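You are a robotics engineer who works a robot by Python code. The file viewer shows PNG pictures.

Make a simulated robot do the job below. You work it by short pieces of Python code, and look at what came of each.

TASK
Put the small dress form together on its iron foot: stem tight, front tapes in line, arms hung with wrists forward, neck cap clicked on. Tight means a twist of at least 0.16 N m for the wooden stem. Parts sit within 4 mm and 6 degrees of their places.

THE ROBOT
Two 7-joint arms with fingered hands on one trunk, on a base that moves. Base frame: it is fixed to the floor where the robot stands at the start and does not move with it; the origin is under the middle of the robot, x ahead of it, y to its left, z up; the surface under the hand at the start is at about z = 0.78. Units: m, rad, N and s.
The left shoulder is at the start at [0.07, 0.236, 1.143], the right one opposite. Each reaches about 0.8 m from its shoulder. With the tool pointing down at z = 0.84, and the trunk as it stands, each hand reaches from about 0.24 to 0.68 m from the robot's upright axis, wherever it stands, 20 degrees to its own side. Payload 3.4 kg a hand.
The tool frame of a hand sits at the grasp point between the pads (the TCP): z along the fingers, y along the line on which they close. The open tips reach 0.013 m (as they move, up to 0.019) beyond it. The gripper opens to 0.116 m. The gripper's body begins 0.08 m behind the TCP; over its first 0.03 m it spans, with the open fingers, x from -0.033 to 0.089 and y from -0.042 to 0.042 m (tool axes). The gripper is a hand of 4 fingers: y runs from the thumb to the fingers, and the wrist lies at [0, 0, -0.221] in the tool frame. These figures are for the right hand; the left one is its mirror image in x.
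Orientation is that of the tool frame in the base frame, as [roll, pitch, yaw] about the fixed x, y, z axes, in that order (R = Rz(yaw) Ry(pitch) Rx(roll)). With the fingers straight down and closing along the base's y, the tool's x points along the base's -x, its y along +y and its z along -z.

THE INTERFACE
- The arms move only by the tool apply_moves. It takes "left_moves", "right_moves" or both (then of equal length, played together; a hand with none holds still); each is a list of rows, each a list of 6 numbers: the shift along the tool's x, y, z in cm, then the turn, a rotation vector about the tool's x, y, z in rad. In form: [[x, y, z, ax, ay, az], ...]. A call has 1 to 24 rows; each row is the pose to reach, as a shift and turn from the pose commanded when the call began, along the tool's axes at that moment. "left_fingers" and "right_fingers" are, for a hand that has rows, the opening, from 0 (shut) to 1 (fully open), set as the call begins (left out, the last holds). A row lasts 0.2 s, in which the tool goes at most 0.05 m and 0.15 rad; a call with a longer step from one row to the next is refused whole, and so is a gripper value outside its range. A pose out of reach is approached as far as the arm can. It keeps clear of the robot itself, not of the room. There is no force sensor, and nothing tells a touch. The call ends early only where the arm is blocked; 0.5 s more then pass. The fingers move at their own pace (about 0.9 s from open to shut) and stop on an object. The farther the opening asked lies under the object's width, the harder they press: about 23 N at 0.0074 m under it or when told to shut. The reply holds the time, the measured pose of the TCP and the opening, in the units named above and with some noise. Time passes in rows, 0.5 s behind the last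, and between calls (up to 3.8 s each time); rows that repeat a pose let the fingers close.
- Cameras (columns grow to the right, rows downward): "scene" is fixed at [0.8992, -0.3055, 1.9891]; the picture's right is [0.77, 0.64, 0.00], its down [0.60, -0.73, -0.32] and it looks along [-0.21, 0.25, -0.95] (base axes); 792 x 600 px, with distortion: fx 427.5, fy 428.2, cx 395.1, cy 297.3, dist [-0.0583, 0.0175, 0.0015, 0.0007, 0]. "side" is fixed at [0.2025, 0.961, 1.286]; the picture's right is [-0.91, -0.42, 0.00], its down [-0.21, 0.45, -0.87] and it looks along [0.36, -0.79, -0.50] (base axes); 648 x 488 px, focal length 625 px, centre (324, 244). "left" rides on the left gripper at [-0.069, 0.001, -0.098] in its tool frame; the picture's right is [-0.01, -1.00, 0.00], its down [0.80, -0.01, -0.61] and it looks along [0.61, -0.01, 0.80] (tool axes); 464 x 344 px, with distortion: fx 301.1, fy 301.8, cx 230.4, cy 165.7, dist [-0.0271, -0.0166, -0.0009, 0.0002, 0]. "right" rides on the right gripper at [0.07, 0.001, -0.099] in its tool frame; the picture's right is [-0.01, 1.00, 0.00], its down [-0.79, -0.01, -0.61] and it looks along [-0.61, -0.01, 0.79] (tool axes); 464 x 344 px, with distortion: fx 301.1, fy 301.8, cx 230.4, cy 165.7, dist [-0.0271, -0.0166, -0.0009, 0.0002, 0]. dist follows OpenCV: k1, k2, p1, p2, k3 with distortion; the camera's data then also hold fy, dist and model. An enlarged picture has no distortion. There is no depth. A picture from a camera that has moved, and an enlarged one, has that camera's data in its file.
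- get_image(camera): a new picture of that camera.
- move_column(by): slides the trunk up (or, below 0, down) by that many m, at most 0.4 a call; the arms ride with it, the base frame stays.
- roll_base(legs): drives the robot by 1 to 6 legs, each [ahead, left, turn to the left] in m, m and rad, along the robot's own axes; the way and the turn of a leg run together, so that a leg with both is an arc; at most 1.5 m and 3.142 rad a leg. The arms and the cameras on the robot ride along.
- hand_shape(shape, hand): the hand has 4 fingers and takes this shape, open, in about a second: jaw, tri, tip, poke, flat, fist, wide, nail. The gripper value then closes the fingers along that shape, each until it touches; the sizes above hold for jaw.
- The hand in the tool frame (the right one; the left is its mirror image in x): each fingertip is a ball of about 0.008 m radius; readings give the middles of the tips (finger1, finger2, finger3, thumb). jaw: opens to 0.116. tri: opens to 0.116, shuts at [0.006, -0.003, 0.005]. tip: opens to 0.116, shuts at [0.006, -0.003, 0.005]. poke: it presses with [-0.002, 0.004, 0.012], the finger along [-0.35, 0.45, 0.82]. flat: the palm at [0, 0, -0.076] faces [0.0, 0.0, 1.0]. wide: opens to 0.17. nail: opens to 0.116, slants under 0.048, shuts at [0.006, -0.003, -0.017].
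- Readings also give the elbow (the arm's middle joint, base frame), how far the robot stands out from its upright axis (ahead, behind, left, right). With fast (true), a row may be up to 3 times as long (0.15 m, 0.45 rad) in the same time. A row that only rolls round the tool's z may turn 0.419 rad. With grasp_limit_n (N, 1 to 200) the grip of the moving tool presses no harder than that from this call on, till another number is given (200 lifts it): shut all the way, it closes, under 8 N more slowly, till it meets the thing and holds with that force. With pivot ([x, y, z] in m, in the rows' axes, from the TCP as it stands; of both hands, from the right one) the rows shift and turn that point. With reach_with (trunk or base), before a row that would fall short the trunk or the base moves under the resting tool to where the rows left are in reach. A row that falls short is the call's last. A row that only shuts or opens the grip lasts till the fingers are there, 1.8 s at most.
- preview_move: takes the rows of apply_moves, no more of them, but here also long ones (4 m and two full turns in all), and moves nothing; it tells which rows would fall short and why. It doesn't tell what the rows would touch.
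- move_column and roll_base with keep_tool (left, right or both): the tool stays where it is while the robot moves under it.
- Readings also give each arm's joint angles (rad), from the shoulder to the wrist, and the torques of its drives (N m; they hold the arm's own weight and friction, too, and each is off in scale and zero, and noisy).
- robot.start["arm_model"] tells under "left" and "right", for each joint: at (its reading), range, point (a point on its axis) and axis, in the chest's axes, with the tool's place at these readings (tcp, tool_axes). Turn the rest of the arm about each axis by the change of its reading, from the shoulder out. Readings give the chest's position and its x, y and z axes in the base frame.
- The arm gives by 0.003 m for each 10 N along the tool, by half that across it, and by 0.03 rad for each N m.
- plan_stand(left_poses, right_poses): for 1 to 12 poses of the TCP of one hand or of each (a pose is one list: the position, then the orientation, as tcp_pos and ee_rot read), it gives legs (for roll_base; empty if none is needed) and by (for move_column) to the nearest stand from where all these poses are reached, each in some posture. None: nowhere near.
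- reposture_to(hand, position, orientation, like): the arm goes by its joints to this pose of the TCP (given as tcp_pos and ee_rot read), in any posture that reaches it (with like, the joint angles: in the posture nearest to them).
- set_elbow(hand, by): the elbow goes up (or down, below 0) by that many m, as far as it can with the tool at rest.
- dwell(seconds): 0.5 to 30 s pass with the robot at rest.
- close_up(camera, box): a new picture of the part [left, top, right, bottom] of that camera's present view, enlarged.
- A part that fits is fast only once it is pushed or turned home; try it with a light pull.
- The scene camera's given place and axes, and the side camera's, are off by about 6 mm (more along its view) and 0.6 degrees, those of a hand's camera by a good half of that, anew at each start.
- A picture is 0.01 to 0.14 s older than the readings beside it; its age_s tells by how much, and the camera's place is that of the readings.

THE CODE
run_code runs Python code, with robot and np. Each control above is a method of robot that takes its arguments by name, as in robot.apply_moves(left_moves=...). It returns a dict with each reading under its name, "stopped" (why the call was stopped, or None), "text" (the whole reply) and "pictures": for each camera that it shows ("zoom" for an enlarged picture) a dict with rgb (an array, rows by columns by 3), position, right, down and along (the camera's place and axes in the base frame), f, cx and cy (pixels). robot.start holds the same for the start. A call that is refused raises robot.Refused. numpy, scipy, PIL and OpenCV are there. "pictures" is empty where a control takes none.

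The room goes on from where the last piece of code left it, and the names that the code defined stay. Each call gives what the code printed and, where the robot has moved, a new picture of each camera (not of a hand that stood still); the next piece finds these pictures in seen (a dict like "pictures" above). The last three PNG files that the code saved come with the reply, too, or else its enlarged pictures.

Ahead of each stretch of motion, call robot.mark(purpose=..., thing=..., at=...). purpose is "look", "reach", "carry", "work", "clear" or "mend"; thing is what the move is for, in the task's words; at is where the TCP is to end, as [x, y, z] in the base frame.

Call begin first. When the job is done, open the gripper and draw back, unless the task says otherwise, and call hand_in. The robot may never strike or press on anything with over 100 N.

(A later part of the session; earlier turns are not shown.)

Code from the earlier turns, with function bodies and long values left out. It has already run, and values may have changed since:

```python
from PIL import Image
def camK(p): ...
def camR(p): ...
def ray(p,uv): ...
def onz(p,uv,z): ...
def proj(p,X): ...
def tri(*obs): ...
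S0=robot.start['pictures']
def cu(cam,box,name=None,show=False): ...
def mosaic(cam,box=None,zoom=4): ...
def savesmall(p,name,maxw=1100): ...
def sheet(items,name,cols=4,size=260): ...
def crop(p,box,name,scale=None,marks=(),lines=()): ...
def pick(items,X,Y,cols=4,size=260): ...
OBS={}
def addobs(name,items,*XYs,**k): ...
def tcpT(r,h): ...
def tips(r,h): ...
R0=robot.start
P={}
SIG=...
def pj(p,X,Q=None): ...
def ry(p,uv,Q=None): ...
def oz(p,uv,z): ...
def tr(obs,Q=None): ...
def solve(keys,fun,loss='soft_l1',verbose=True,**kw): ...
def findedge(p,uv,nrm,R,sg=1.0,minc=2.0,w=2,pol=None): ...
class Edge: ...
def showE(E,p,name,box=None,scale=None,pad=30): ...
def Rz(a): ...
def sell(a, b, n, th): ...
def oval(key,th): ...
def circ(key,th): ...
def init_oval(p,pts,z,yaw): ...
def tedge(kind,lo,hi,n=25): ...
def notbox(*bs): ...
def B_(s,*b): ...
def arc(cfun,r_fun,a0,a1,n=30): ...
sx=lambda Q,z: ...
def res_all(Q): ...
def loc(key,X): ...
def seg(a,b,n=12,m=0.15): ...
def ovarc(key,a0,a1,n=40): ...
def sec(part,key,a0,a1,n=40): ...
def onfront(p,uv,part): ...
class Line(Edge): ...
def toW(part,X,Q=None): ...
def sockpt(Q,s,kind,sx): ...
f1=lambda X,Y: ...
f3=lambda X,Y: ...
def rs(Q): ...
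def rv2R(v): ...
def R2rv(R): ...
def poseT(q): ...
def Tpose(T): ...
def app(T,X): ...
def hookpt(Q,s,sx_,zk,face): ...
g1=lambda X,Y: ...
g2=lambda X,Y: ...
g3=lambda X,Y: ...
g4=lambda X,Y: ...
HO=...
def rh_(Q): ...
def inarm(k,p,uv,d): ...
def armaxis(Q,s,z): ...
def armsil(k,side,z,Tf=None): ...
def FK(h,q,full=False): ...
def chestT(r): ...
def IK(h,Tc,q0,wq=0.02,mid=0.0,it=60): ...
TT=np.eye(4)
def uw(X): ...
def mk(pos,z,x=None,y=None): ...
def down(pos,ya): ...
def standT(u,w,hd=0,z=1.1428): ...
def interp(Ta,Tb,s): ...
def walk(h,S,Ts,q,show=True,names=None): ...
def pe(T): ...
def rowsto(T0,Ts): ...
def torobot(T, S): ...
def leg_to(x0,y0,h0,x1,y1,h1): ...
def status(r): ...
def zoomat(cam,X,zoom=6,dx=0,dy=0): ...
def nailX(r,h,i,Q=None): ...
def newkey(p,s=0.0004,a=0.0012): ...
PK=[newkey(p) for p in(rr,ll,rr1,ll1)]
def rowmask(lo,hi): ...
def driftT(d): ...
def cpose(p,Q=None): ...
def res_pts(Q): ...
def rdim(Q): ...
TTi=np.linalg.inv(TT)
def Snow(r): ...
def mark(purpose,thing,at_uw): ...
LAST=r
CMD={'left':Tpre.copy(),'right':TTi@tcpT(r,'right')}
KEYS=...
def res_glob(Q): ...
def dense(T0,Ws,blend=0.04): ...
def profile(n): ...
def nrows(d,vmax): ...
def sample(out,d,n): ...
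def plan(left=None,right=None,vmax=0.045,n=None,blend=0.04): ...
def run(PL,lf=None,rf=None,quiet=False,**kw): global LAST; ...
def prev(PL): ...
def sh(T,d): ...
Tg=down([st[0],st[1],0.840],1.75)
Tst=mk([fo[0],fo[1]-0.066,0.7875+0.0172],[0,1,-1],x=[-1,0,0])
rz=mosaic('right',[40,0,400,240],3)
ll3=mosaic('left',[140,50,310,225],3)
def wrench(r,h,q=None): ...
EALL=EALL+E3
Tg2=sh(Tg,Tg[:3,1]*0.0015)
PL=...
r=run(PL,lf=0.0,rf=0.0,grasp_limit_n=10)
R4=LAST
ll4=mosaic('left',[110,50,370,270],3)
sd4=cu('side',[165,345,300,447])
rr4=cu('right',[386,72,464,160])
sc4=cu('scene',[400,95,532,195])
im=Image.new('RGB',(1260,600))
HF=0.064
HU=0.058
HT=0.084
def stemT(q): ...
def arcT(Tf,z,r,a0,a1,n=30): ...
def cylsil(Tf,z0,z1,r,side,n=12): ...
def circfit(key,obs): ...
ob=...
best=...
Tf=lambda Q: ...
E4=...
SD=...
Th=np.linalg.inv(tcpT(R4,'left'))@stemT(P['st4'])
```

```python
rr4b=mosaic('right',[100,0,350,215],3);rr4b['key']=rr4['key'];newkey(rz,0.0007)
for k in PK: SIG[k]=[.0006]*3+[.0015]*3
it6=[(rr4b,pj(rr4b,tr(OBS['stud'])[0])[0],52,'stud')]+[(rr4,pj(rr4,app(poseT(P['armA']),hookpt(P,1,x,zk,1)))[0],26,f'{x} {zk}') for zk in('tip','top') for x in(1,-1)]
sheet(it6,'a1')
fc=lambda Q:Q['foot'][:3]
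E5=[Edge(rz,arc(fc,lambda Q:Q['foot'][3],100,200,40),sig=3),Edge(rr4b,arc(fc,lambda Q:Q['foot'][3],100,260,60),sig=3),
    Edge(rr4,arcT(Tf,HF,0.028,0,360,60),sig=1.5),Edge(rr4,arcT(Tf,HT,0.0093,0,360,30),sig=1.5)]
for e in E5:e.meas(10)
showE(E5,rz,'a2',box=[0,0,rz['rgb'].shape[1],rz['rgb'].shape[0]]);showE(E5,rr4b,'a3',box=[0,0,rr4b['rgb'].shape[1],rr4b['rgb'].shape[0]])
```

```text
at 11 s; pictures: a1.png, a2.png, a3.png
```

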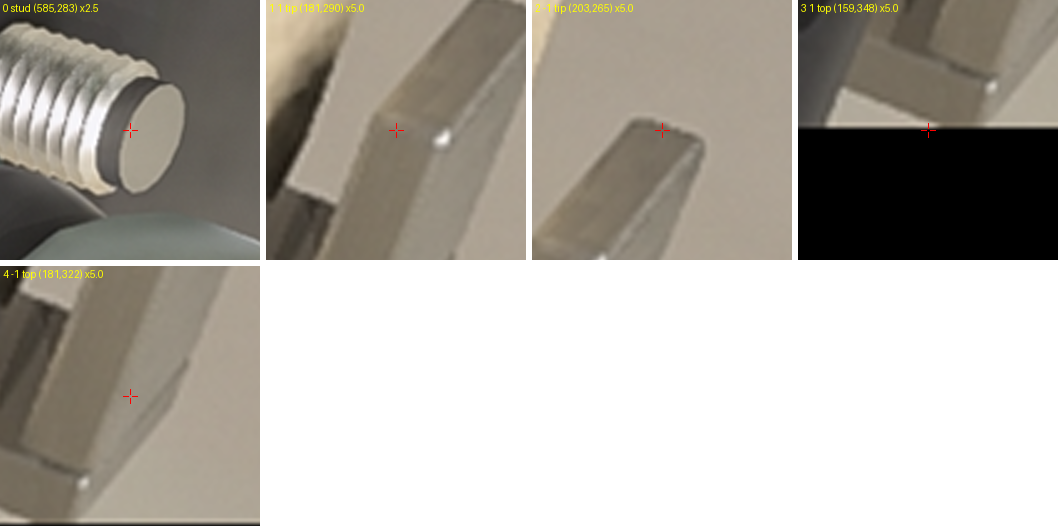

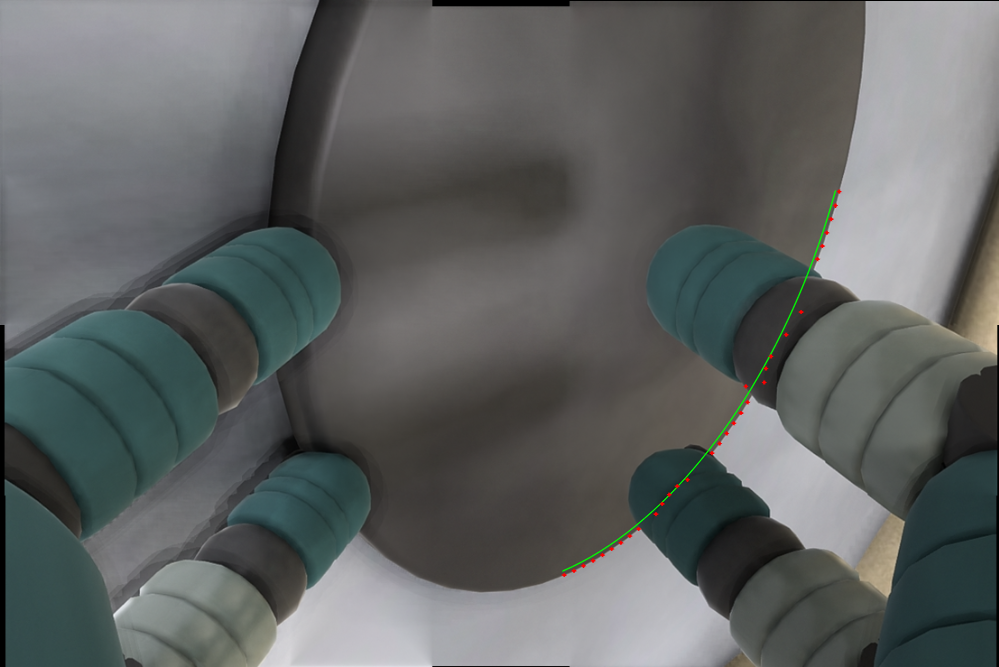

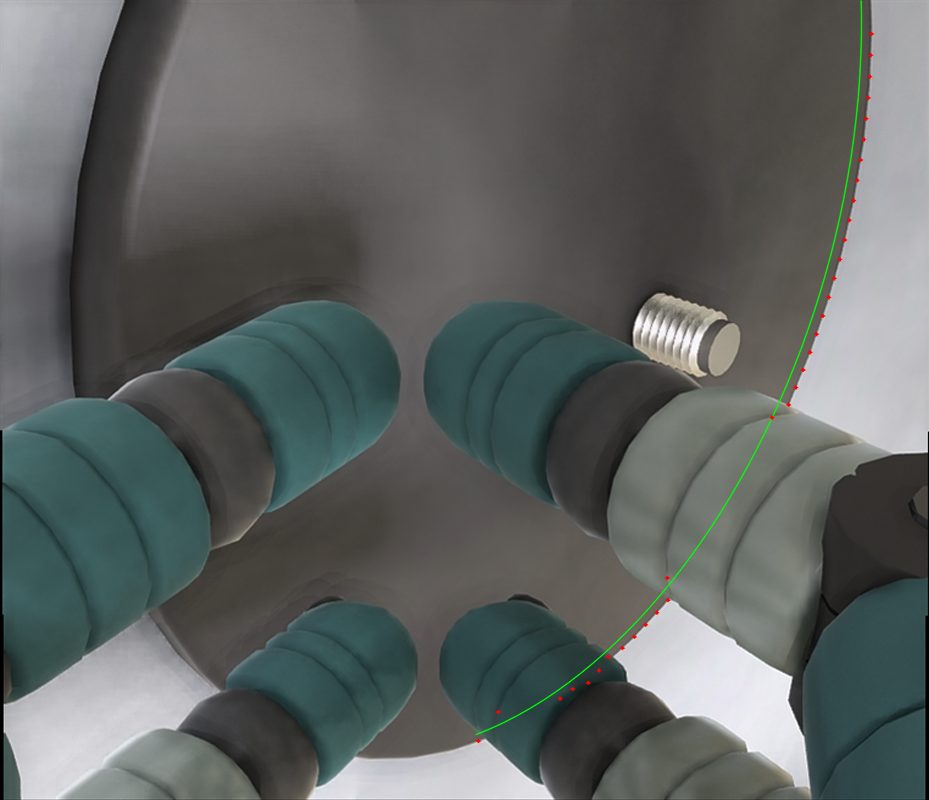

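```python
OBS['stud'].append(pick(it6,151,138))
for (x,zk),xy in zip([(1,'tip'),(-1,'tip'),(1,'top')],[(447,132),(707,143),(985,126)]):
    p,uv=pick(it6,*xy);HO['armA'].append((p,x,zk,1,uv))
HO['armA'].pop()  # the last corner is cut by the picture's edge
def foot_far(p,masks): return Edge(p,arc(fc,lambda Q:Q['foot'][3],60,300,90),mask=masks,sig=3)
s1=rz['rgb'].shape[1]/1000;s2=rr4b['rgb'].shape[1]/929
def inbox(*bs):
    def m(uv):
        ok=np.zeros(len(uv),bool)
        for x0,y0,x1,y1 in bs: ok|=((uv[:,0]>x0)&(uv[:,0]<x1)&(uv[:,1]>y0)&(uv[:,1]<y1))
        return ok
    return m
E5=[foot_far(rz,inbox(B_(s1,800,0,900,255),B_(s1,400,535,625,610))),foot_far(rr4b,inbox(B_(s2,780,0,900,390),B_(s2,350,730,470,780)))]
for k in(rr4['key'],rz['key'],ll4['key']): SIG[k]=[.0006]*3+[.0015]*3;KEYS.append(k)
KEYS=list(dict.fromkeys(KEYS+['st4']))
EALL=EALL+E5+E4
for R in(12,4):
    for e in E5:e.meas(R)
    SD=solve(KEYS,res_glob)
for k in ['cam_scene','cam_side','cam_left','cam_right','nail','stem','foot','tab','st4',rr4['key'],rz['key'],ll4['key'],ll3['key']]: print(k,P[k],SD[k])
print(np.round(np.array(rh_(P)),1).tolist());print(tr(OBS['stud']))
crop(rr4,[0,0,464,348],'a2',2,lines=[pj(rr4,arcT(Tf,z,r,0,360)(P,rr4)) for z,r in((HF,.028),(HU,.028),(HT,.009),(0,.018))],marks=[pj(rr4,tips(R4,'left')),pj(rr4,app(poseT(P['armA']),[hookpt(P,1,x,zk,1) for x in(1,-1) for zk in('tip','top')]))])
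crop(rr4b,[0,0,rr4b['rgb'].shape[1],rr4b['rgb'].shape[0]],'a1',marks=[pj(rr4b,tips(R4,'right'))],lines=[pj(rr4b,E5[1].fn(P,rr4b))]);
```

```text
rms 0.33 n 1982
rms 0.33 n 1983
cam_scene [ 0.0001 -0.0051 -0.0018 -0.0013 -0.0024  0.0086] [0.0013 0.0012 0.0017 0.0009 0.0009 0.0011]
cam_side [ 0.0016 -0.0015  0.0041 -0.0018 -0.0078 -0.0036] [0.0007 0.0009 0.0008 0.0003 0.001  0.0009]
cam_left [ 0.0009 -0.0021 -0.0085  0.0029  0.0003  0.004 ] [0.0007 0.0008 0.0009 0.0015 0.0026 0.0016]
cam_right [ 0.001  -0.0002  0.0043  0.0027 -0.0046 -0.0027] [0.0007 0.0008 0.0009 0.0014 0.0015 0.0014]
nail [0.0073 0.0036] [0.0006 0.0011]
stem [0.475  0.5725 0.8623 0.0094 0.8421 0.0279 0.0179 0.8361 0.0107] [0.0003 0.0004 0.0011 0.0002 0.001  0.     0.0001 0.001  0.0001]
foot [0.4546 0.1979 0.7857 0.0842] [0.0005 0.0005 0.001  0.0002]
tab [ 0.3116  0.3658  0.8994 -0.8772  0.4608  0.7783] [0.0011 0.0005 0.001  0.0014 0.0008 0.0011]
st4 [ 0.489   0.5482  0.7968 -0.3911 -0.226 ] [0.0004 0.0004 0.0011 0.0026 0.0024]
pic8 [-0.0006 -0.0003  0.0003 -0.0001  0.0014 -0.0001] [0.0005 0.0004 0.0006 0.0013 0.0014 0.0013]
pic9 [ 0.0001 -0.0003  0.0001 -0.0003  0.      0.0001] [0.0005 0.0004 0.0006 0.0014 0.0014 0.0015]
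pic7 [ 0.0003  0.     -0.0003  0.     -0.0007 -0.0003] [0.0005 0.0004 0.0004 0.0014 0.0015 0.0015]
pic6 [ 0.0008  0.0003  0.0006  0.0002 -0.0004  0.0001] [0.0005 0.0004 0.0005 0.0014 0.0015 0.0015]
[[-0.2, -0.8], [-0.1, 0.7], [-0.1, -0.7], [0.1, 0.4], [-0.1, 0.1], [-0.3, -0.2], [0.1, 0.3], [0.0, -0.5], [0.4, 0.4], [-0.8, -0.2], [0.3, 0.3], [-0.4, 0.2], [-0.2, 0.2], [0.6, -0.2], [-0.6, 1.5], [0.4, -1.0], [0.2, 0.0], [0.3, -1.0], [0.1, -0.2], [0.3, 0.1], [-0.3, 0.3], [0.1, -0.5], [0.7, 0.4], [0.2, 0.2], [-0.3, 0.6], [-0.4, -0.7], [0.4, 1.9], [-0.8, -0.4], [-0.3, -0.7], [-0.1, -0.2]]
(array([0.4546, 0.1979, 0.8124]), [0.0001, 0.0001, 0.0, 0.0])
at 11 s; pictures: a2.png, a1.png
```

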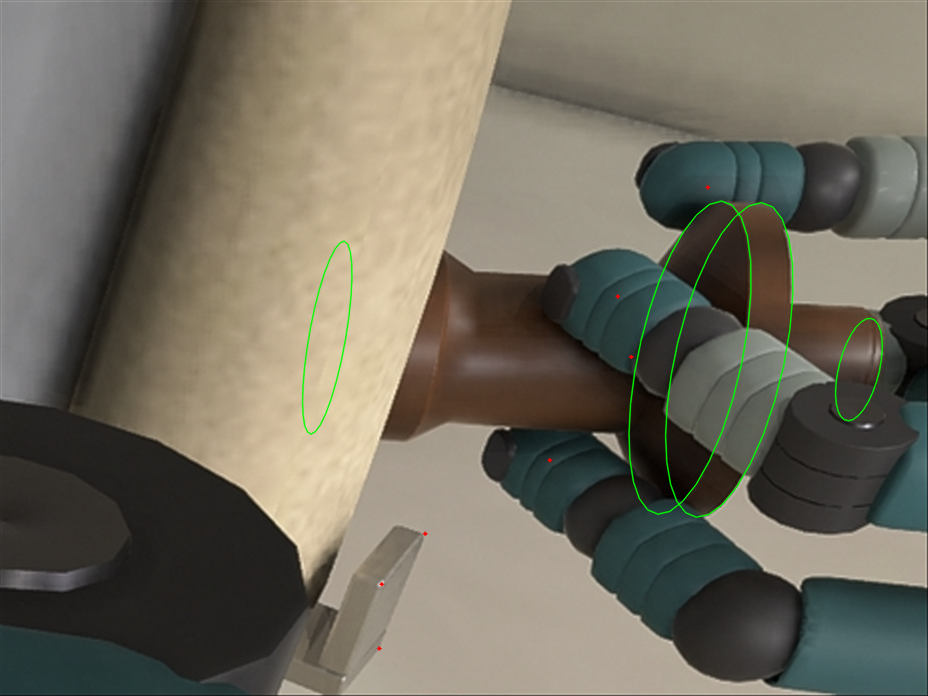

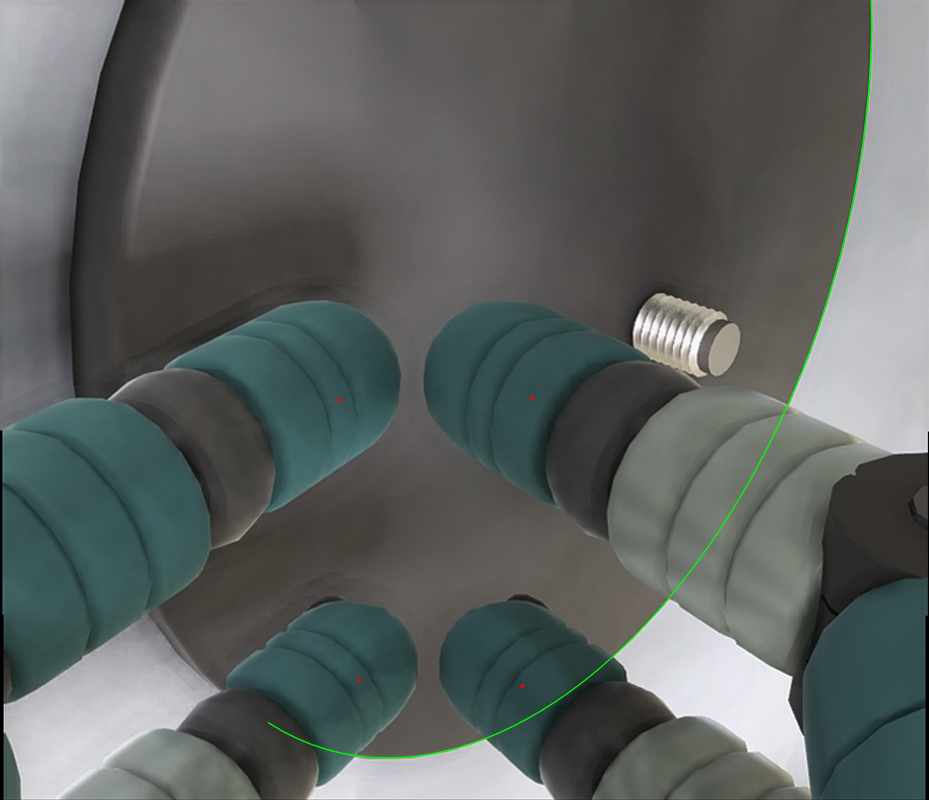

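```python
def rigid_path(Tobj0,Tobj1,Ttool0,n):
    G=np.linalg.inv(Tobj0)@Ttool0;return [interp(Tobj0,Tobj1,s)@G for s in profile(n)]
To0=TTi@stemT(P['st4'])
ax=To0[:3,2];rv=np.cross(ax,[0,0,1]);rv*=np.arccos(ax[2])/np.linalg.norm(rv)
To1=np.eye(4);To1[:3,:3]=rv2R(rv)@To0[:3,:3];To1[:3,3]=[0.629,0.400,P['tab'][5]+0.0007]
PL={'left':rigid_path(To0,To1,CMD['left'],7)};print(PL['left'][-1]);prev(PL)
mark("mend","wooden stem",PL['left'][-1][:3,3])
r=run(PL);R5=r
ll5=mosaic('left',[110,50,370,270],3);newkey(ll5,0.0006,0.0015)
sd5=cu('side',[165,365,300,467]);sd5['cam']='side'
Tn=TT@To1;a_=Tn[:3,2];P['st5']=np.r_[Tn[:3,3],0,0]
Tf5=lambda Q:stemT(Q['st5'])
E6=[Edge(ll5,arcT(Tf5,HF,0.028,-110,110,50)),Edge(ll5,arcT(Tf5,HT,0.0093,120,240)),Edge(ll5,arcT(Tf5,0,0.018,-50,50)),Edge(sd5,arcT(Tf5,0,0.018,-70,70,25))]
for R in(12,6,3):
    for e in E6:e.meas(R)
    SD=solve(['st5',ll5['key']],lambda Q:[e.res(Q) for e in E6])
print(P['st5'],SD['st5'],uw(P['st5'][:3]),P[ll5['key']])
showE(E6,ll5,'a1',pad=60);showE(E6,sd5,'a2',box=[0,0,648,488]);
```

```text
[[-0.9834 -0.1574 -0.0906  0.6274]
 [-0.1812  0.8859  0.427   0.4077]
 [ 0.013   0.4363 -0.8997  0.8308]
 [ 0.      0.      0.      1.    ]]
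every row is in reach
left fingertips at the last pose, as now bent (base frame): [[0.478, 0.607, 0.836], [0.444, 0.591, 0.838], [0.461, 0.559, 0.82], [0.494, 0.578, 0.821]]
NOTE ["left joints allow a turn about the tool's z of: [5.585, -0.524]"]
left uwz [0.6282 0.4088 0.8307] z [-0.093  0.427 -0.9  ] y [-0.158  0.886  0.436] w 0.0258 q [1.131, 1.018, -1.391, 1.854, 1.065, -1.834, 2.564] tq [10.32, 2.01, 5.96, 1.11, -0.29, -0.5, -0.03]
right uwz [ 0.4932 -0.019   0.8281] z [ 0.002  0.707 -0.707] y [-0.     0.707  0.707] w 0.0001 q [0.45, 1.264, -1.058, 2.379, 1.456, -0.74, -0.745] tq [5.28, 4.69, 3.87, 3.99, 0.38, 0.47, 0.0]
t 13.6 stopped None chest [0.204 0.062 1.143] hd 0.0001
left meas-cmd mm [ 0.9  1.1 -0.1] rot [-0.0003  0.0019  0.0014]
rms 1.83 n 138
rms 0.74 n 140
rms 0.61 n 141
[0.4737 0.5781 0.7806 0.0546 0.0156] [0.0003 0.0004 0.0005 0.0022 0.0018] [0.6294 0.4029 0.7806] [ 0.0002  0.0003  0.0002  0.0003 -0.0003 -0.0002]
at 14 s; pictures: scene, right, left, side, a1.png, a2.png
```

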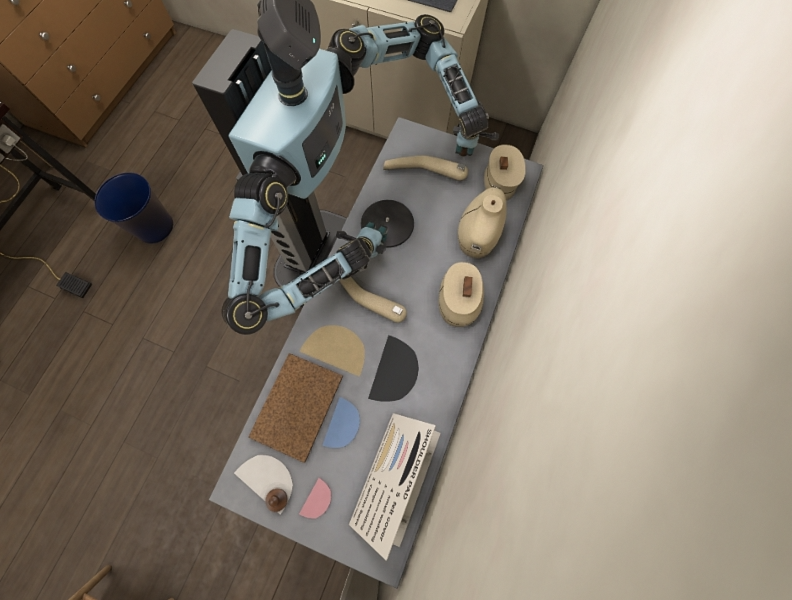

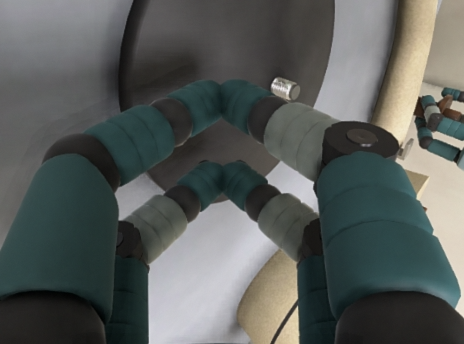

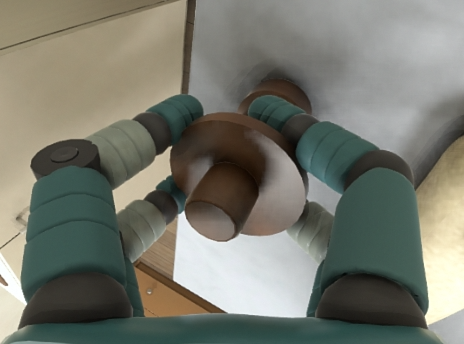

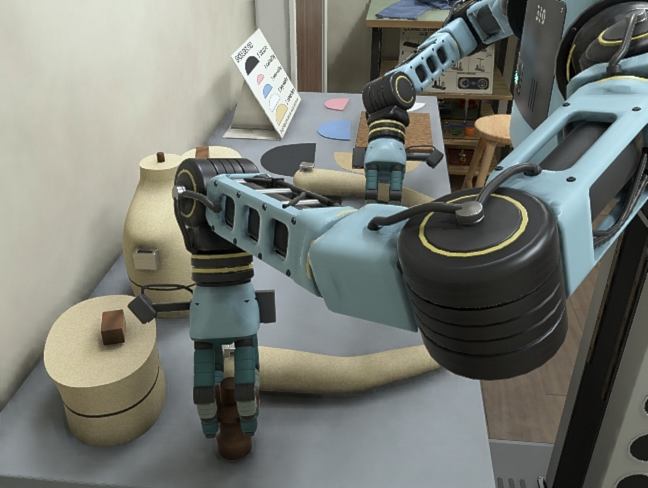

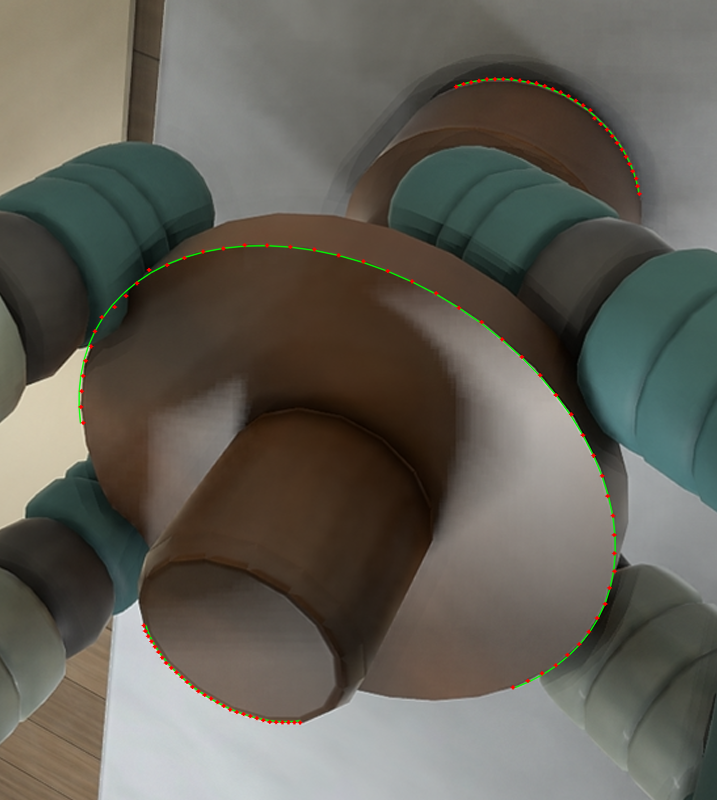

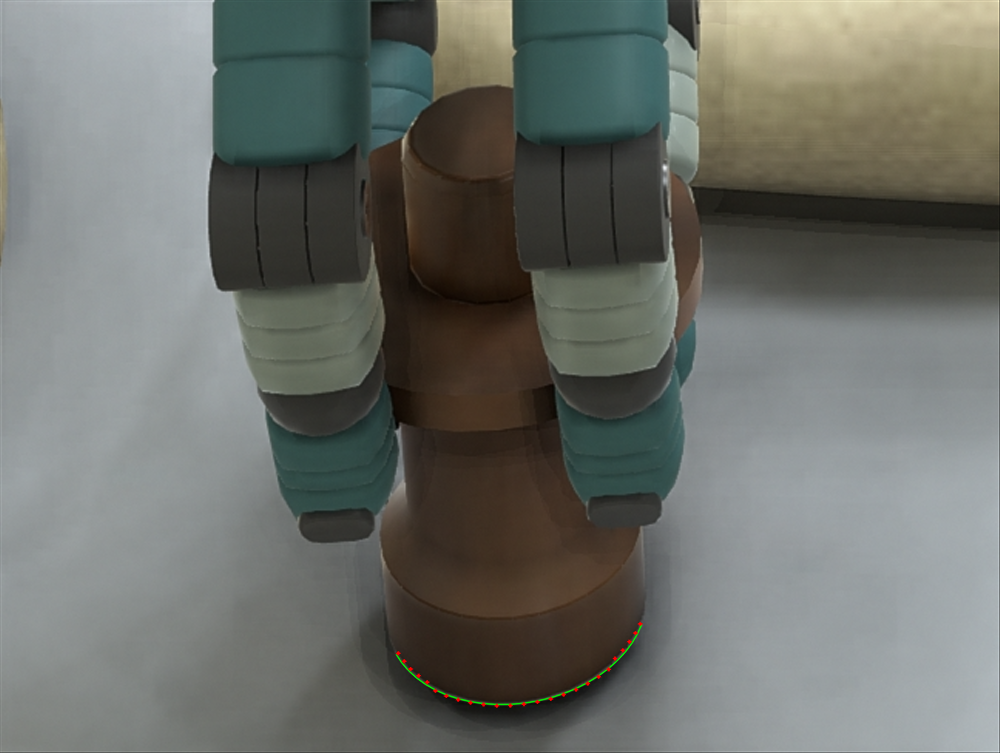

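```python
To0=TTi@stemT(P['st5']);ax=To0[:3,2];rv=np.cross(ax,[0,0,1]);rv*=np.arccos(ax[2])/np.linalg.norm(rv)
To1=np.eye(4);To1[:3,:3]=rv2R(rv)@To0[:3,:3];To1[:3,3]=[To0[0,3],To0[1,3],P['tab'][5]+0.0002]
r=run({'left':rigid_path(To0,To1,CMD['left'],2)},quiet=True);t1=r['t']
r=run({'left':[CMD['left']]},lf=0.75);print('opening took',r['t']-t1)
assert r['left_width']>0.08
Tg=down([To1[0,3],To1[1,3],P['tab'][5]+0.061+0.0065],1.75)
r=run(plan(left=[Tg]));R6=r
ll6=mosaic('left',[40,50,420,240],3);newkey(ll6,0.0006,0.0015)
sd6=cu('side',[165,365,300,467]);sd6['cam']='side'
P['st6']=np.r_[(TT@To1)[:3,3],0,0];Tf6=lambda Q:stemT(Q['st6'])
E7=[Edge(ll6,arcT(Tf6,HF,0.028,70,140,25)),Edge(ll6,arcT(Tf6,HF,0.028,220,290,25)),Edge(ll6,arcT(Tf6,HU,0.028,-65,65,25)),Edge(ll6,arcT(Tf6,HT,0.0094,120,240)),Edge(ll6,arcT(Tf6,0,0.018,-50,50)),Edge(sd6,arcT(Tf6,0,0.018,-70,70,25))]
for R in(16,6,3):
    for e in E7:e.meas(R)
    SD=solve(['st6',ll6['key']],lambda Q:[e.res(Q) for e in E7])
print(P['st6'],uw(P['st6'][:3]),P[ll6['key']])
def inhand(p,key_T,h):
    """pose of a fitted thing in the tool frame, by way of the hand camera's own calibration"""
    R,o=cpose(p);Tc=np.eye(4);Tc[:3,:3]=R.T;Tc[:3,3]=o
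    return MOUNT(h)@np.linalg.inv(Tc)@key_T
def MOUNT(h):
    p=S0[h];c=P['cam_'+h];R0_=camR(p);R=rv2R(c[3:])@R0_;o=np.array(p['position'])+R0_.T@c[:3]
    Tc=np.eye(4);Tc[:3,:3]=R.T;Tc[:3,3]=o;return np.linalg.inv(tcpT(R0,h))@Tc
Th=inhand(ll6,stemT(P['st6']),'left');print('flange mid in tool',app(Th,[0,0,.061]),Th[:3,2])
showE(E7,ll6,'a1',box=[0,0,ll6['rgb'].shape[1],ll6['rgb'].shape[0]]);showE(E7,sd6,'a2',box=[0,0,648,488])
p=cu('right',[386,72,464,160],'a3')
```

```text
NOTE ["left joints allow a turn about the tool's z of: [5.585, -0.524]"]
NOTE ["left joints allow a turn about the tool's z of: [5.585, -0.524]"]
left uwz [0.6275 0.411  0.8278] z [-0.092  0.376 -0.922] y [-0.158  0.909  0.386] w 0.0873 q [1.117, 1.056, -1.37, 1.859, 1.098, -1.785, 2.534] tq [9.61, 3.12, 5.81, 1.28, -0.21, -0.33, -0.01]
right uwz [ 0.4928 -0.0197  0.8287] z [ 0.002  0.707 -0.707] y [-0.     0.707  0.707] w 0.0001 q [0.45, 1.265, -1.056, 2.381, 1.459, -0.74, -0.745] tq [5.23, 4.92, 4.0, 4.03, 0.37, 0.48, 0.03]
t 15.8 stopped None chest [0.203 0.062 1.143] hd 0.0001
left meas-cmd mm [ 0.   0.5 -0.5] rot [ 0.0007 -0.0012  0.0015]
opening took 1.1000000000000014
NOTE ["left joints allow a turn about the tool's z of: [5.236, -0.524]"]
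left uwz [0.6305 0.4026 0.8453] z [-0.001 -0.005 -1.   ] y [-0.175  0.985 -0.005] w 0.0862 q [1.054, 1.286, -1.22, 1.913, 1.391, -1.477, 2.354] tq [7.57, 4.39, 6.29, 0.76, 0.02, 0.04, -0.07]
right uwz [ 0.4927 -0.0197  0.8284] z [ 0.002  0.707 -0.707] y [-0.     0.707  0.707] w 0.0001 q [0.45, 1.265, -1.056, 2.379, 1.459, -0.738, -0.747] tq [5.19, 5.11, 3.92, 4.15, 0.35, 0.48, 0.04]
t 17.5 stopped None chest [0.203 0.063 1.143] hd 0.0001
left meas-cmd mm [ 1.1 -0.4 -0.5] rot [-0.0049  0.0012 -0.0036]
rms 2.0 n 166
rms 1.06 n 165
rms 0.75 n 161
[ 0.4727  0.5776  0.7786  0.0132 -0.0048] [0.6283 0.4027 0.7786] [ 0.0004 -0.0001 -0.0007 -0.0002 -0.0003 -0.0001]
flange mid in tool [ 0.0012 -0.0014  0.007 ] [ 0.0125 -0.0145 -0.9998]
at 17 s; pictures: scene, left, side, a1.png, a2.png, a3.png
```

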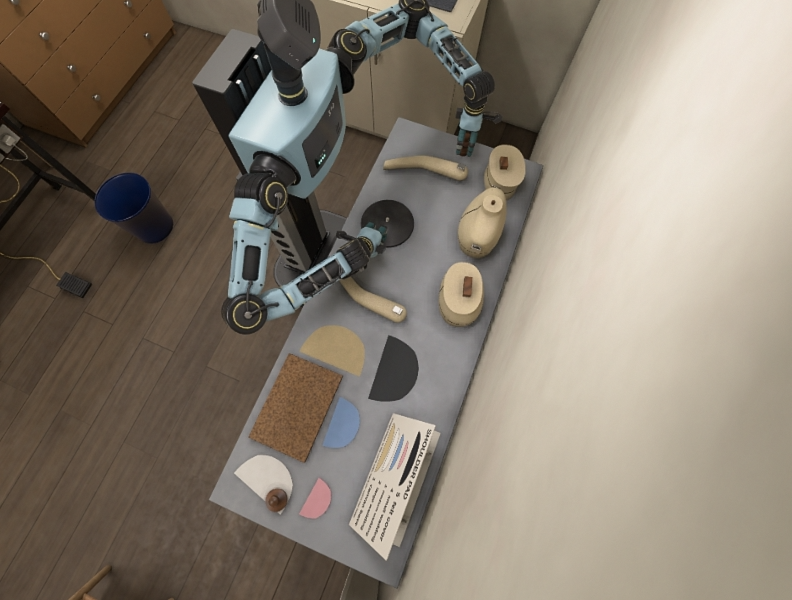

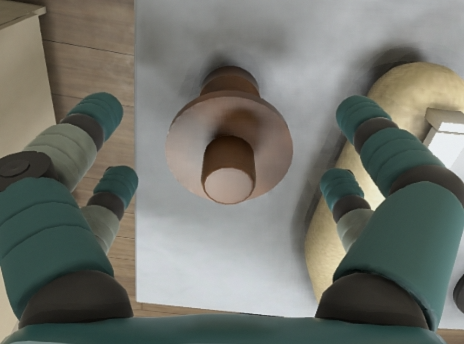

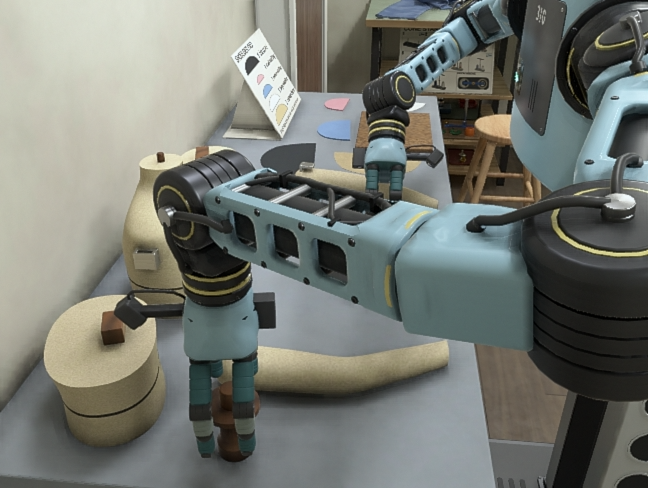

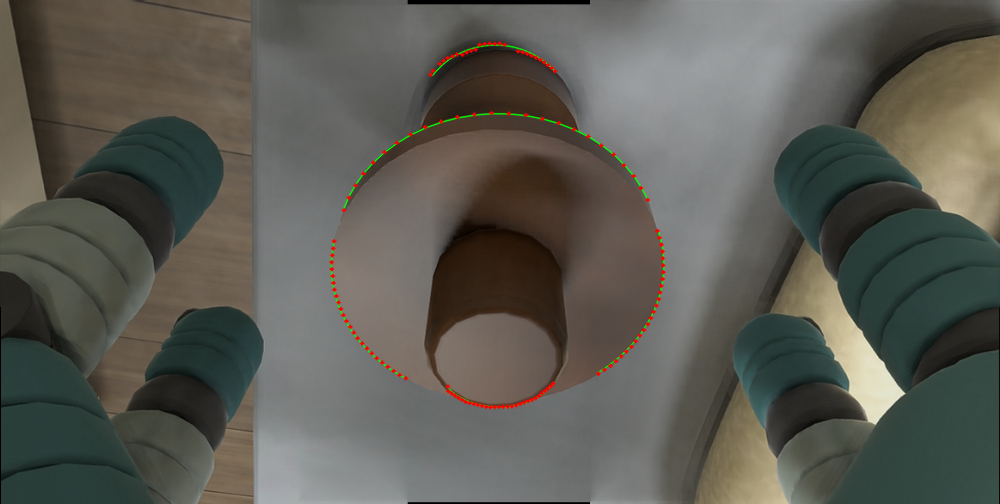

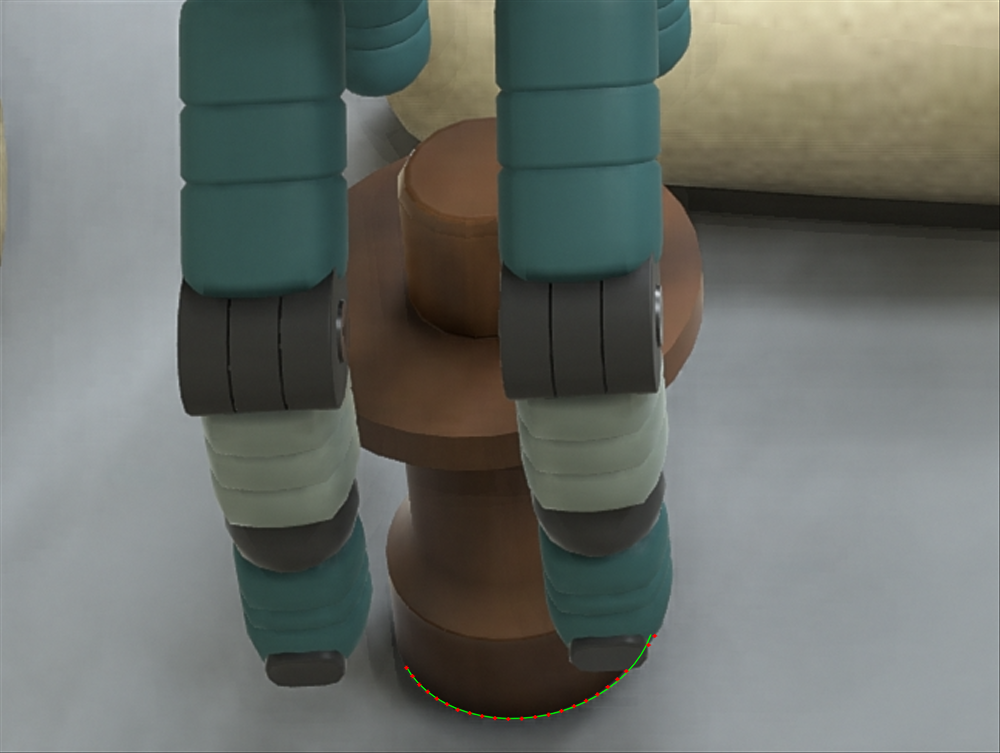

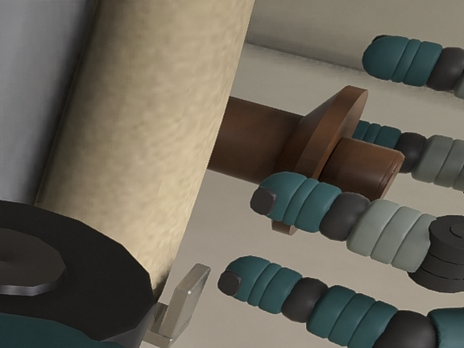

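```python
mark("mend","wooden stem",CMD['left'][:3,3])
t1=LAST['t']
r=run({'left':[CMD['left']]},lf=0.335,grasp_limit_n=14);R7=r;print(r['t']-t1,r['left_fingertips'])
def fitstem(key,init,pics,Rs=(16,6,3)):
    P[key]=np.array(init,float);Tf=lambda Q:stemT(Q[key]);EE=[]
    for p,kinds in pics:
        for k in kinds:
            if k=='hand': EE+=[Edge(p,arcT(Tf,HF,0.028,75,105,15)),Edge(p,arcT(Tf,HF,0.028,255,285,15)),Edge(p,arcT(Tf,HU,0.028,-30,30,25)),Edge(p,arcT(Tf,HT,0.0094,120,240)),Edge(p,arcT(Tf,0.013,0.018,-50,50,20),sig=4)]
            elif k=='bottom': EE+=[Edge(p,arcT(Tf,0,0.018,-70,70,25))]
            else: EE.append(k(p,Tf))
    for R in Rs:
        for e in EE:e.meas(R)
        SD=solve([key]+[p['key'] for p,k in pics if 'key' in p],lambda Q:[e.res(Q) for e in EE],verbose=(R==Rs[-1]))
    print(key,'uw',uw(P[key][:3]),'axis',uw(stemT(P[key])[:3,2]),SD[key]);return EE
ll7=mosaic('left',[110,50,350,240],3);newkey(ll7,0.0006,0.0015)
sd7=cu('side',[165,365,300,467]);sd7['cam']='side'
EE=fitstem('st7',P['st6'],[(ll7,['hand']),(sd7,['bottom'])])
Th=inhand(ll7,stemT(P['st7']),'left');print('flange mid in tool',app(Th,[0,0,.061]),Th[:3,2])
showE(EE,ll7,'a1',box=[0,0,ll7['rgb'].shape[1],ll7['rgb'].shape[0]]);showE(EE,sd7,'a2',box=[0,0,648,488])
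p=cu('right',[386,72,464,160],'a3')
```

```text
NOTE ["left joints allow a turn about the tool's z of: [5.236, -0.524]"]
left uwz [0.6305 0.4026 0.8451] z [-0.001 -0.005 -1.   ] y [-0.175  0.985 -0.005] w 0.0407 q [1.054, 1.285, -1.22, 1.913, 1.391, -1.477, 2.354] tq [8.3, 3.95, 6.45, 0.79, -0.04, -0.03, -0.04]
right uwz [ 0.4927 -0.0197  0.8284] z [ 0.002  0.707 -0.707] y [-0.     0.707  0.707] w 0.0001 q [0.45, 1.265, -1.056, 2.379, 1.459, -0.738, -0.747] tq [5.22, 4.84, 3.9, 4.04, 0.38, 0.47, 0.03]
t 19.4 stopped None chest [0.203 0.063 1.143] hd 0.0001
left meas-cmd mm [ 1.1 -0.4 -0.7] rot [-0.0049  0.0012 -0.0036]
1.8999999999999986 [[-0.0193, 0.0284, 0.0035], [0.019, 0.0283, 0.0045], [0.0195, -0.0282, 0.0045], [-0.0192, -0.0272, 0.0043]]
rms 0.54 n 135
st7 uw [0.6293 0.4023 0.7784] axis [0.0094 0.0159 0.9998] [0.0004 0.0005 0.0007 0.0041 0.0041]
flange mid in tool [ 0.0003 -0.001   0.0064] [-0.0108  0.0092 -0.9999]
at 19 s; pictures: scene, left, side, a1.png, a2.png, a3.png
```

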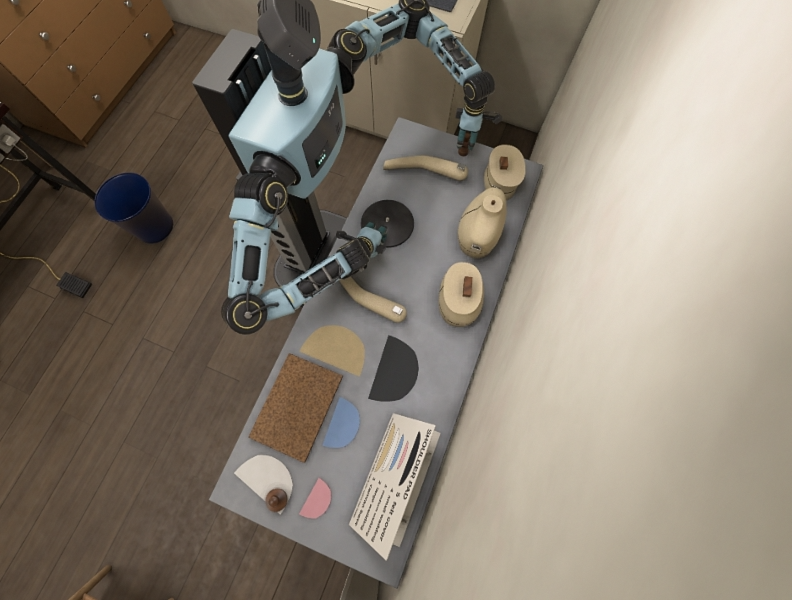

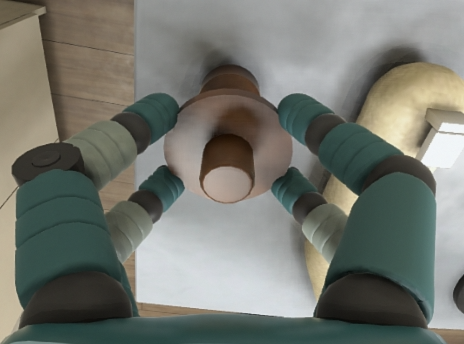

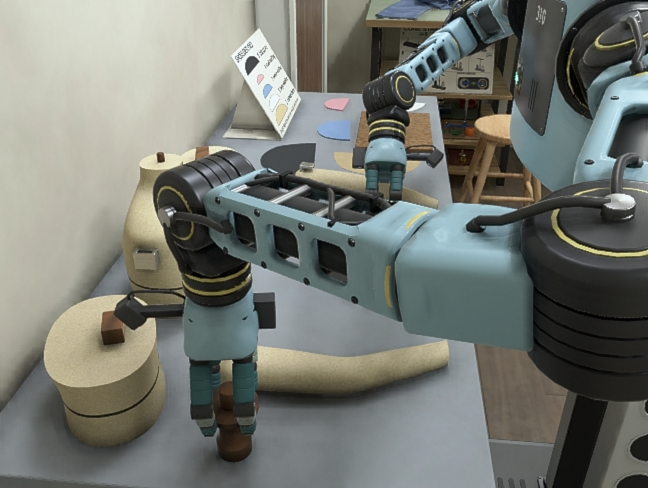

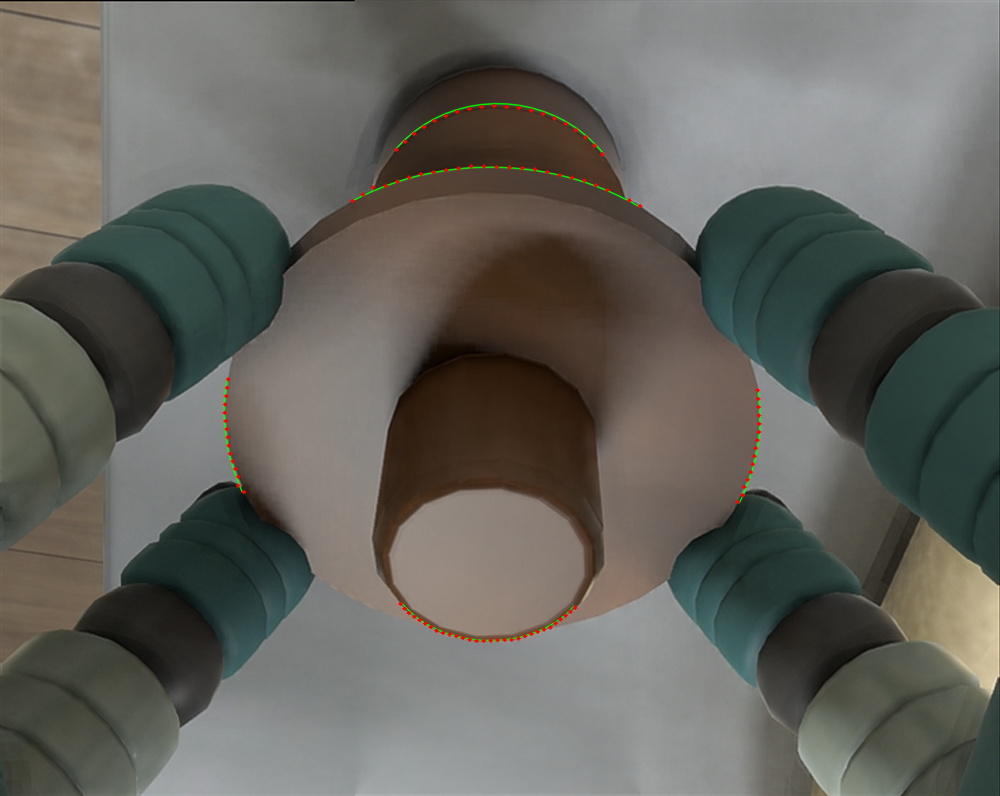

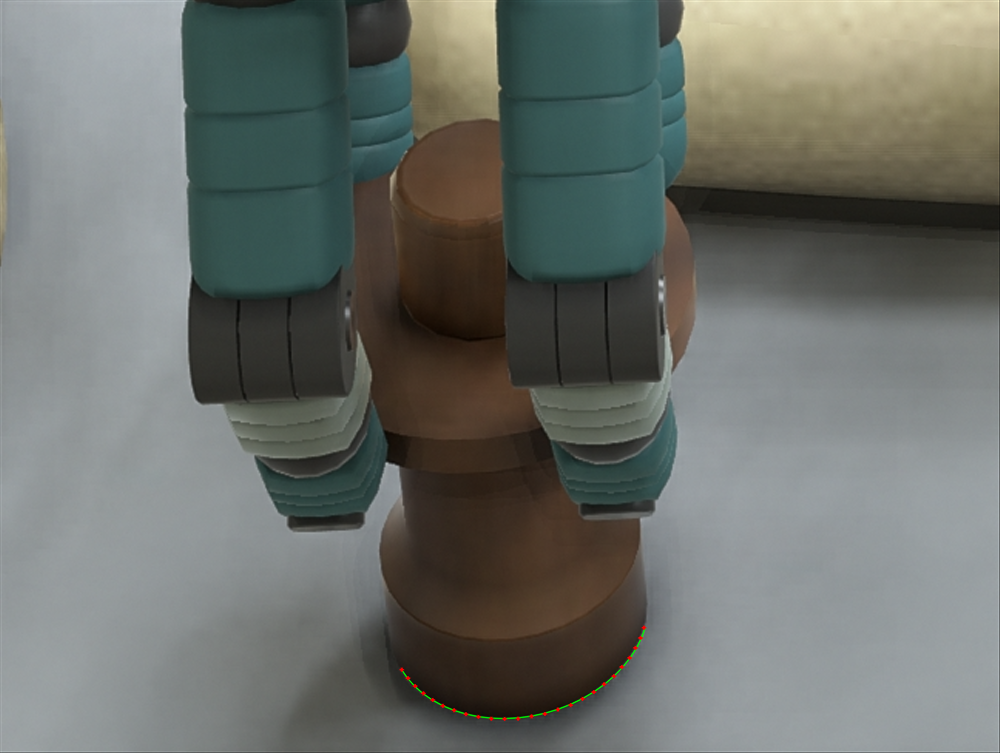

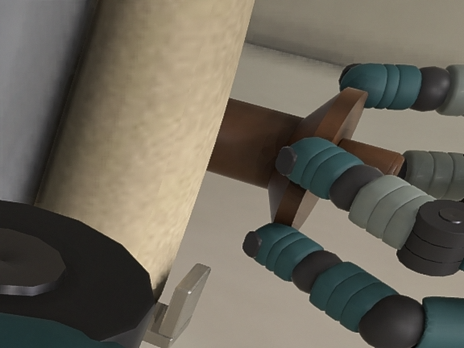

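```python
def intool_plane(h,uv,x):
    p=dict(S0[h],cam=h);o,v=ry(p,uv);Ti=np.linalg.inv(tcpT(R0,h));o=app(Ti,o);v=Ti[:3,:3]@v;return o+v*(x-o[0])/v[0]
print('right knuckle',intool_plane('right',(357,133),0.029),'dip',intool_plane('right',(272,118),0.019),'left knuckle',intool_plane('left',(48,158),-0.029))
fo=uw(tr(OBS['stud'])[0]);print(fo)
Tw=CMD['left']
Th_=down([fo[0],fo[1],fo[2]+0.008+0.0674],1.08)
way=[sh(Tw,[0,0,0.085]),sh(Th_,[0.01,0.03,0.045]),Th_]
way[1][:3,:3]=interp(Tw,Th_,0.9)[:3,:3]
PL=plan(left=way,blend=0.045);print(len(PL['left']));prev(PL)
qs=walk('left',Snow(LAST),[PL['left'][i] for i in(4,9,-1)],np.array(LAST['left_joint angles']))
print(np.round([T[:3,3] for T in PL['left']],3).tolist())
```

```text
right knuckle [ 0.029   0.0302 -0.032 ] dip [ 0.019   0.0132 -0.0057] left knuckle [-0.029   0.0465 -0.0395]
[0.4935 0.0473 0.8124]
13
every row is in reach
left fingertips at the last pose, as now bent (base frame): [[0.478, 0.222, 0.884], [0.441, 0.229, 0.884], [0.431, 0.174, 0.884], [0.469, 0.168, 0.884]]
0 [ 1.32  1.17 -1.26  2.19  1.54 -1.69  2.56] err 0.0000 0.000 worst 0.000 elbow [0.4  0.54 1.12]
1 [ 1.5   0.49 -1.47  2.21  1.56 -1.66  2.9 ] err 0.0000 0.000 worst 0.000 elbow [0.53 0.4  1.13]
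2 [ 1.31  0.29 -1.49  2.11  1.36 -1.7   2.88] err 0.0000 0.000 worst 0.000 elbow [0.53 0.35 1.08]
[[0.629, 0.403, 0.861], [0.629, 0.403, 0.897], [0.62, 0.38, 0.929], [0.605, 0.34, 0.931], [0.589, 0.299, 0.931], [0.574, 0.259, 0.932], [0.558, 0.219, 0.932], [0.543, 0.179, 0.932], [0.527, 0.139, 0.932], [0.512, 0.099, 0.932], [0.5, 0.066, 0.915], [0.495, 0.052, 0.895], [0.494, 0.047, 0.888]]
at 19 s; pictures: scene, side
```

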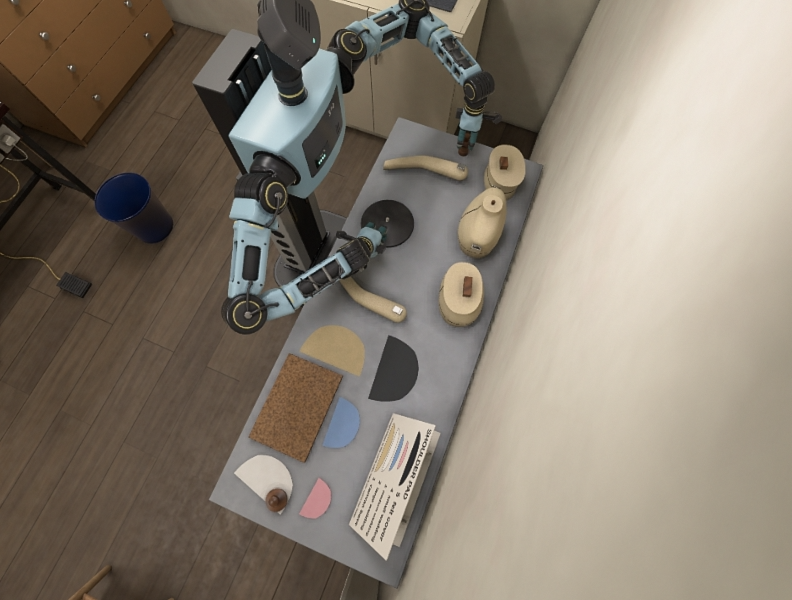

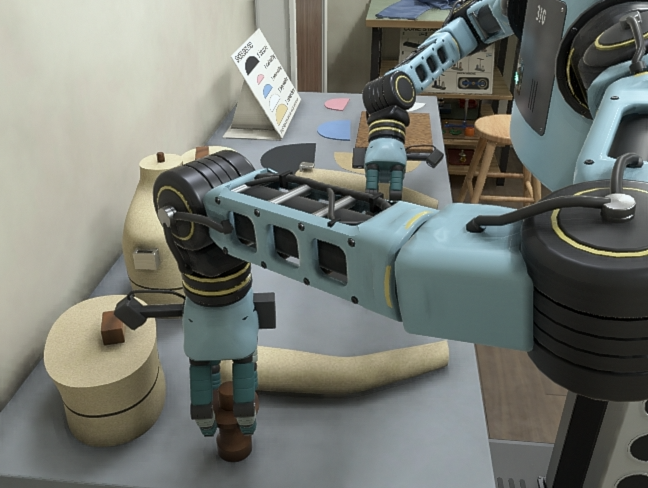

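```python
mark("carry","wooden stem",Th_[:3,3]-[0,0,0.012])
r=run(PL);R8=r
ll8=mosaic('left',[110,20,350,240],3);newkey(ll8,0.0006,0.0015)
rr8=mosaic('right',[230,20,464,150],3);newkey(rr8,0.0006,0.0015)
sd8=cu('side',[315,195,445,293]);sd8['cam']='side'
sc8=cu('scene',[322,170,454,270]);sc8['cam']='scene'
Image.fromarray(rr8['rgb']).save('a1.png');Image.fromarray(ll8['rgb']).save('a2.png')
im=Image.new('RGB',(1445,600));im.paste(Image.fromarray(sc8['rgb']),(0,0));im.paste(Image.fromarray(sd8['rgb']),(795,0));im.save('a3.png')
```

```text
NOTE ["left joints allow a turn about the tool's z of: [5.76, -0.175]"]
left uwz [0.4933 0.0484 0.8883] z [-0.     0.005 -1.   ] y [0.469 0.883 0.005] w 0.0409 q [1.323, 0.284, -1.501, 2.112, 1.367, -1.695, 2.885] tq [9.19, -0.33, 6.04, 1.45, -0.11, 0.04, -0.08]
right uwz [ 0.4932 -0.0199  0.8276] z [ 0.002  0.707 -0.707] y [-0.     0.707  0.707] w 0.0001 q [0.449, 1.265, -1.058, 2.379, 1.457, -0.738, -0.747] tq [5.04, 5.02, 3.91, 3.83, 0.4, 0.49, -0.02]
t 22.7 stopped None chest [0.203 0.061 1.144] hd 0.0001
left meas-cmd mm [-0.3  1.   0.5] rot [0.0055 0.0005 0.0023]
at 23 s; pictures: scene, left, side, a1.png, a2.png, a3.png
```

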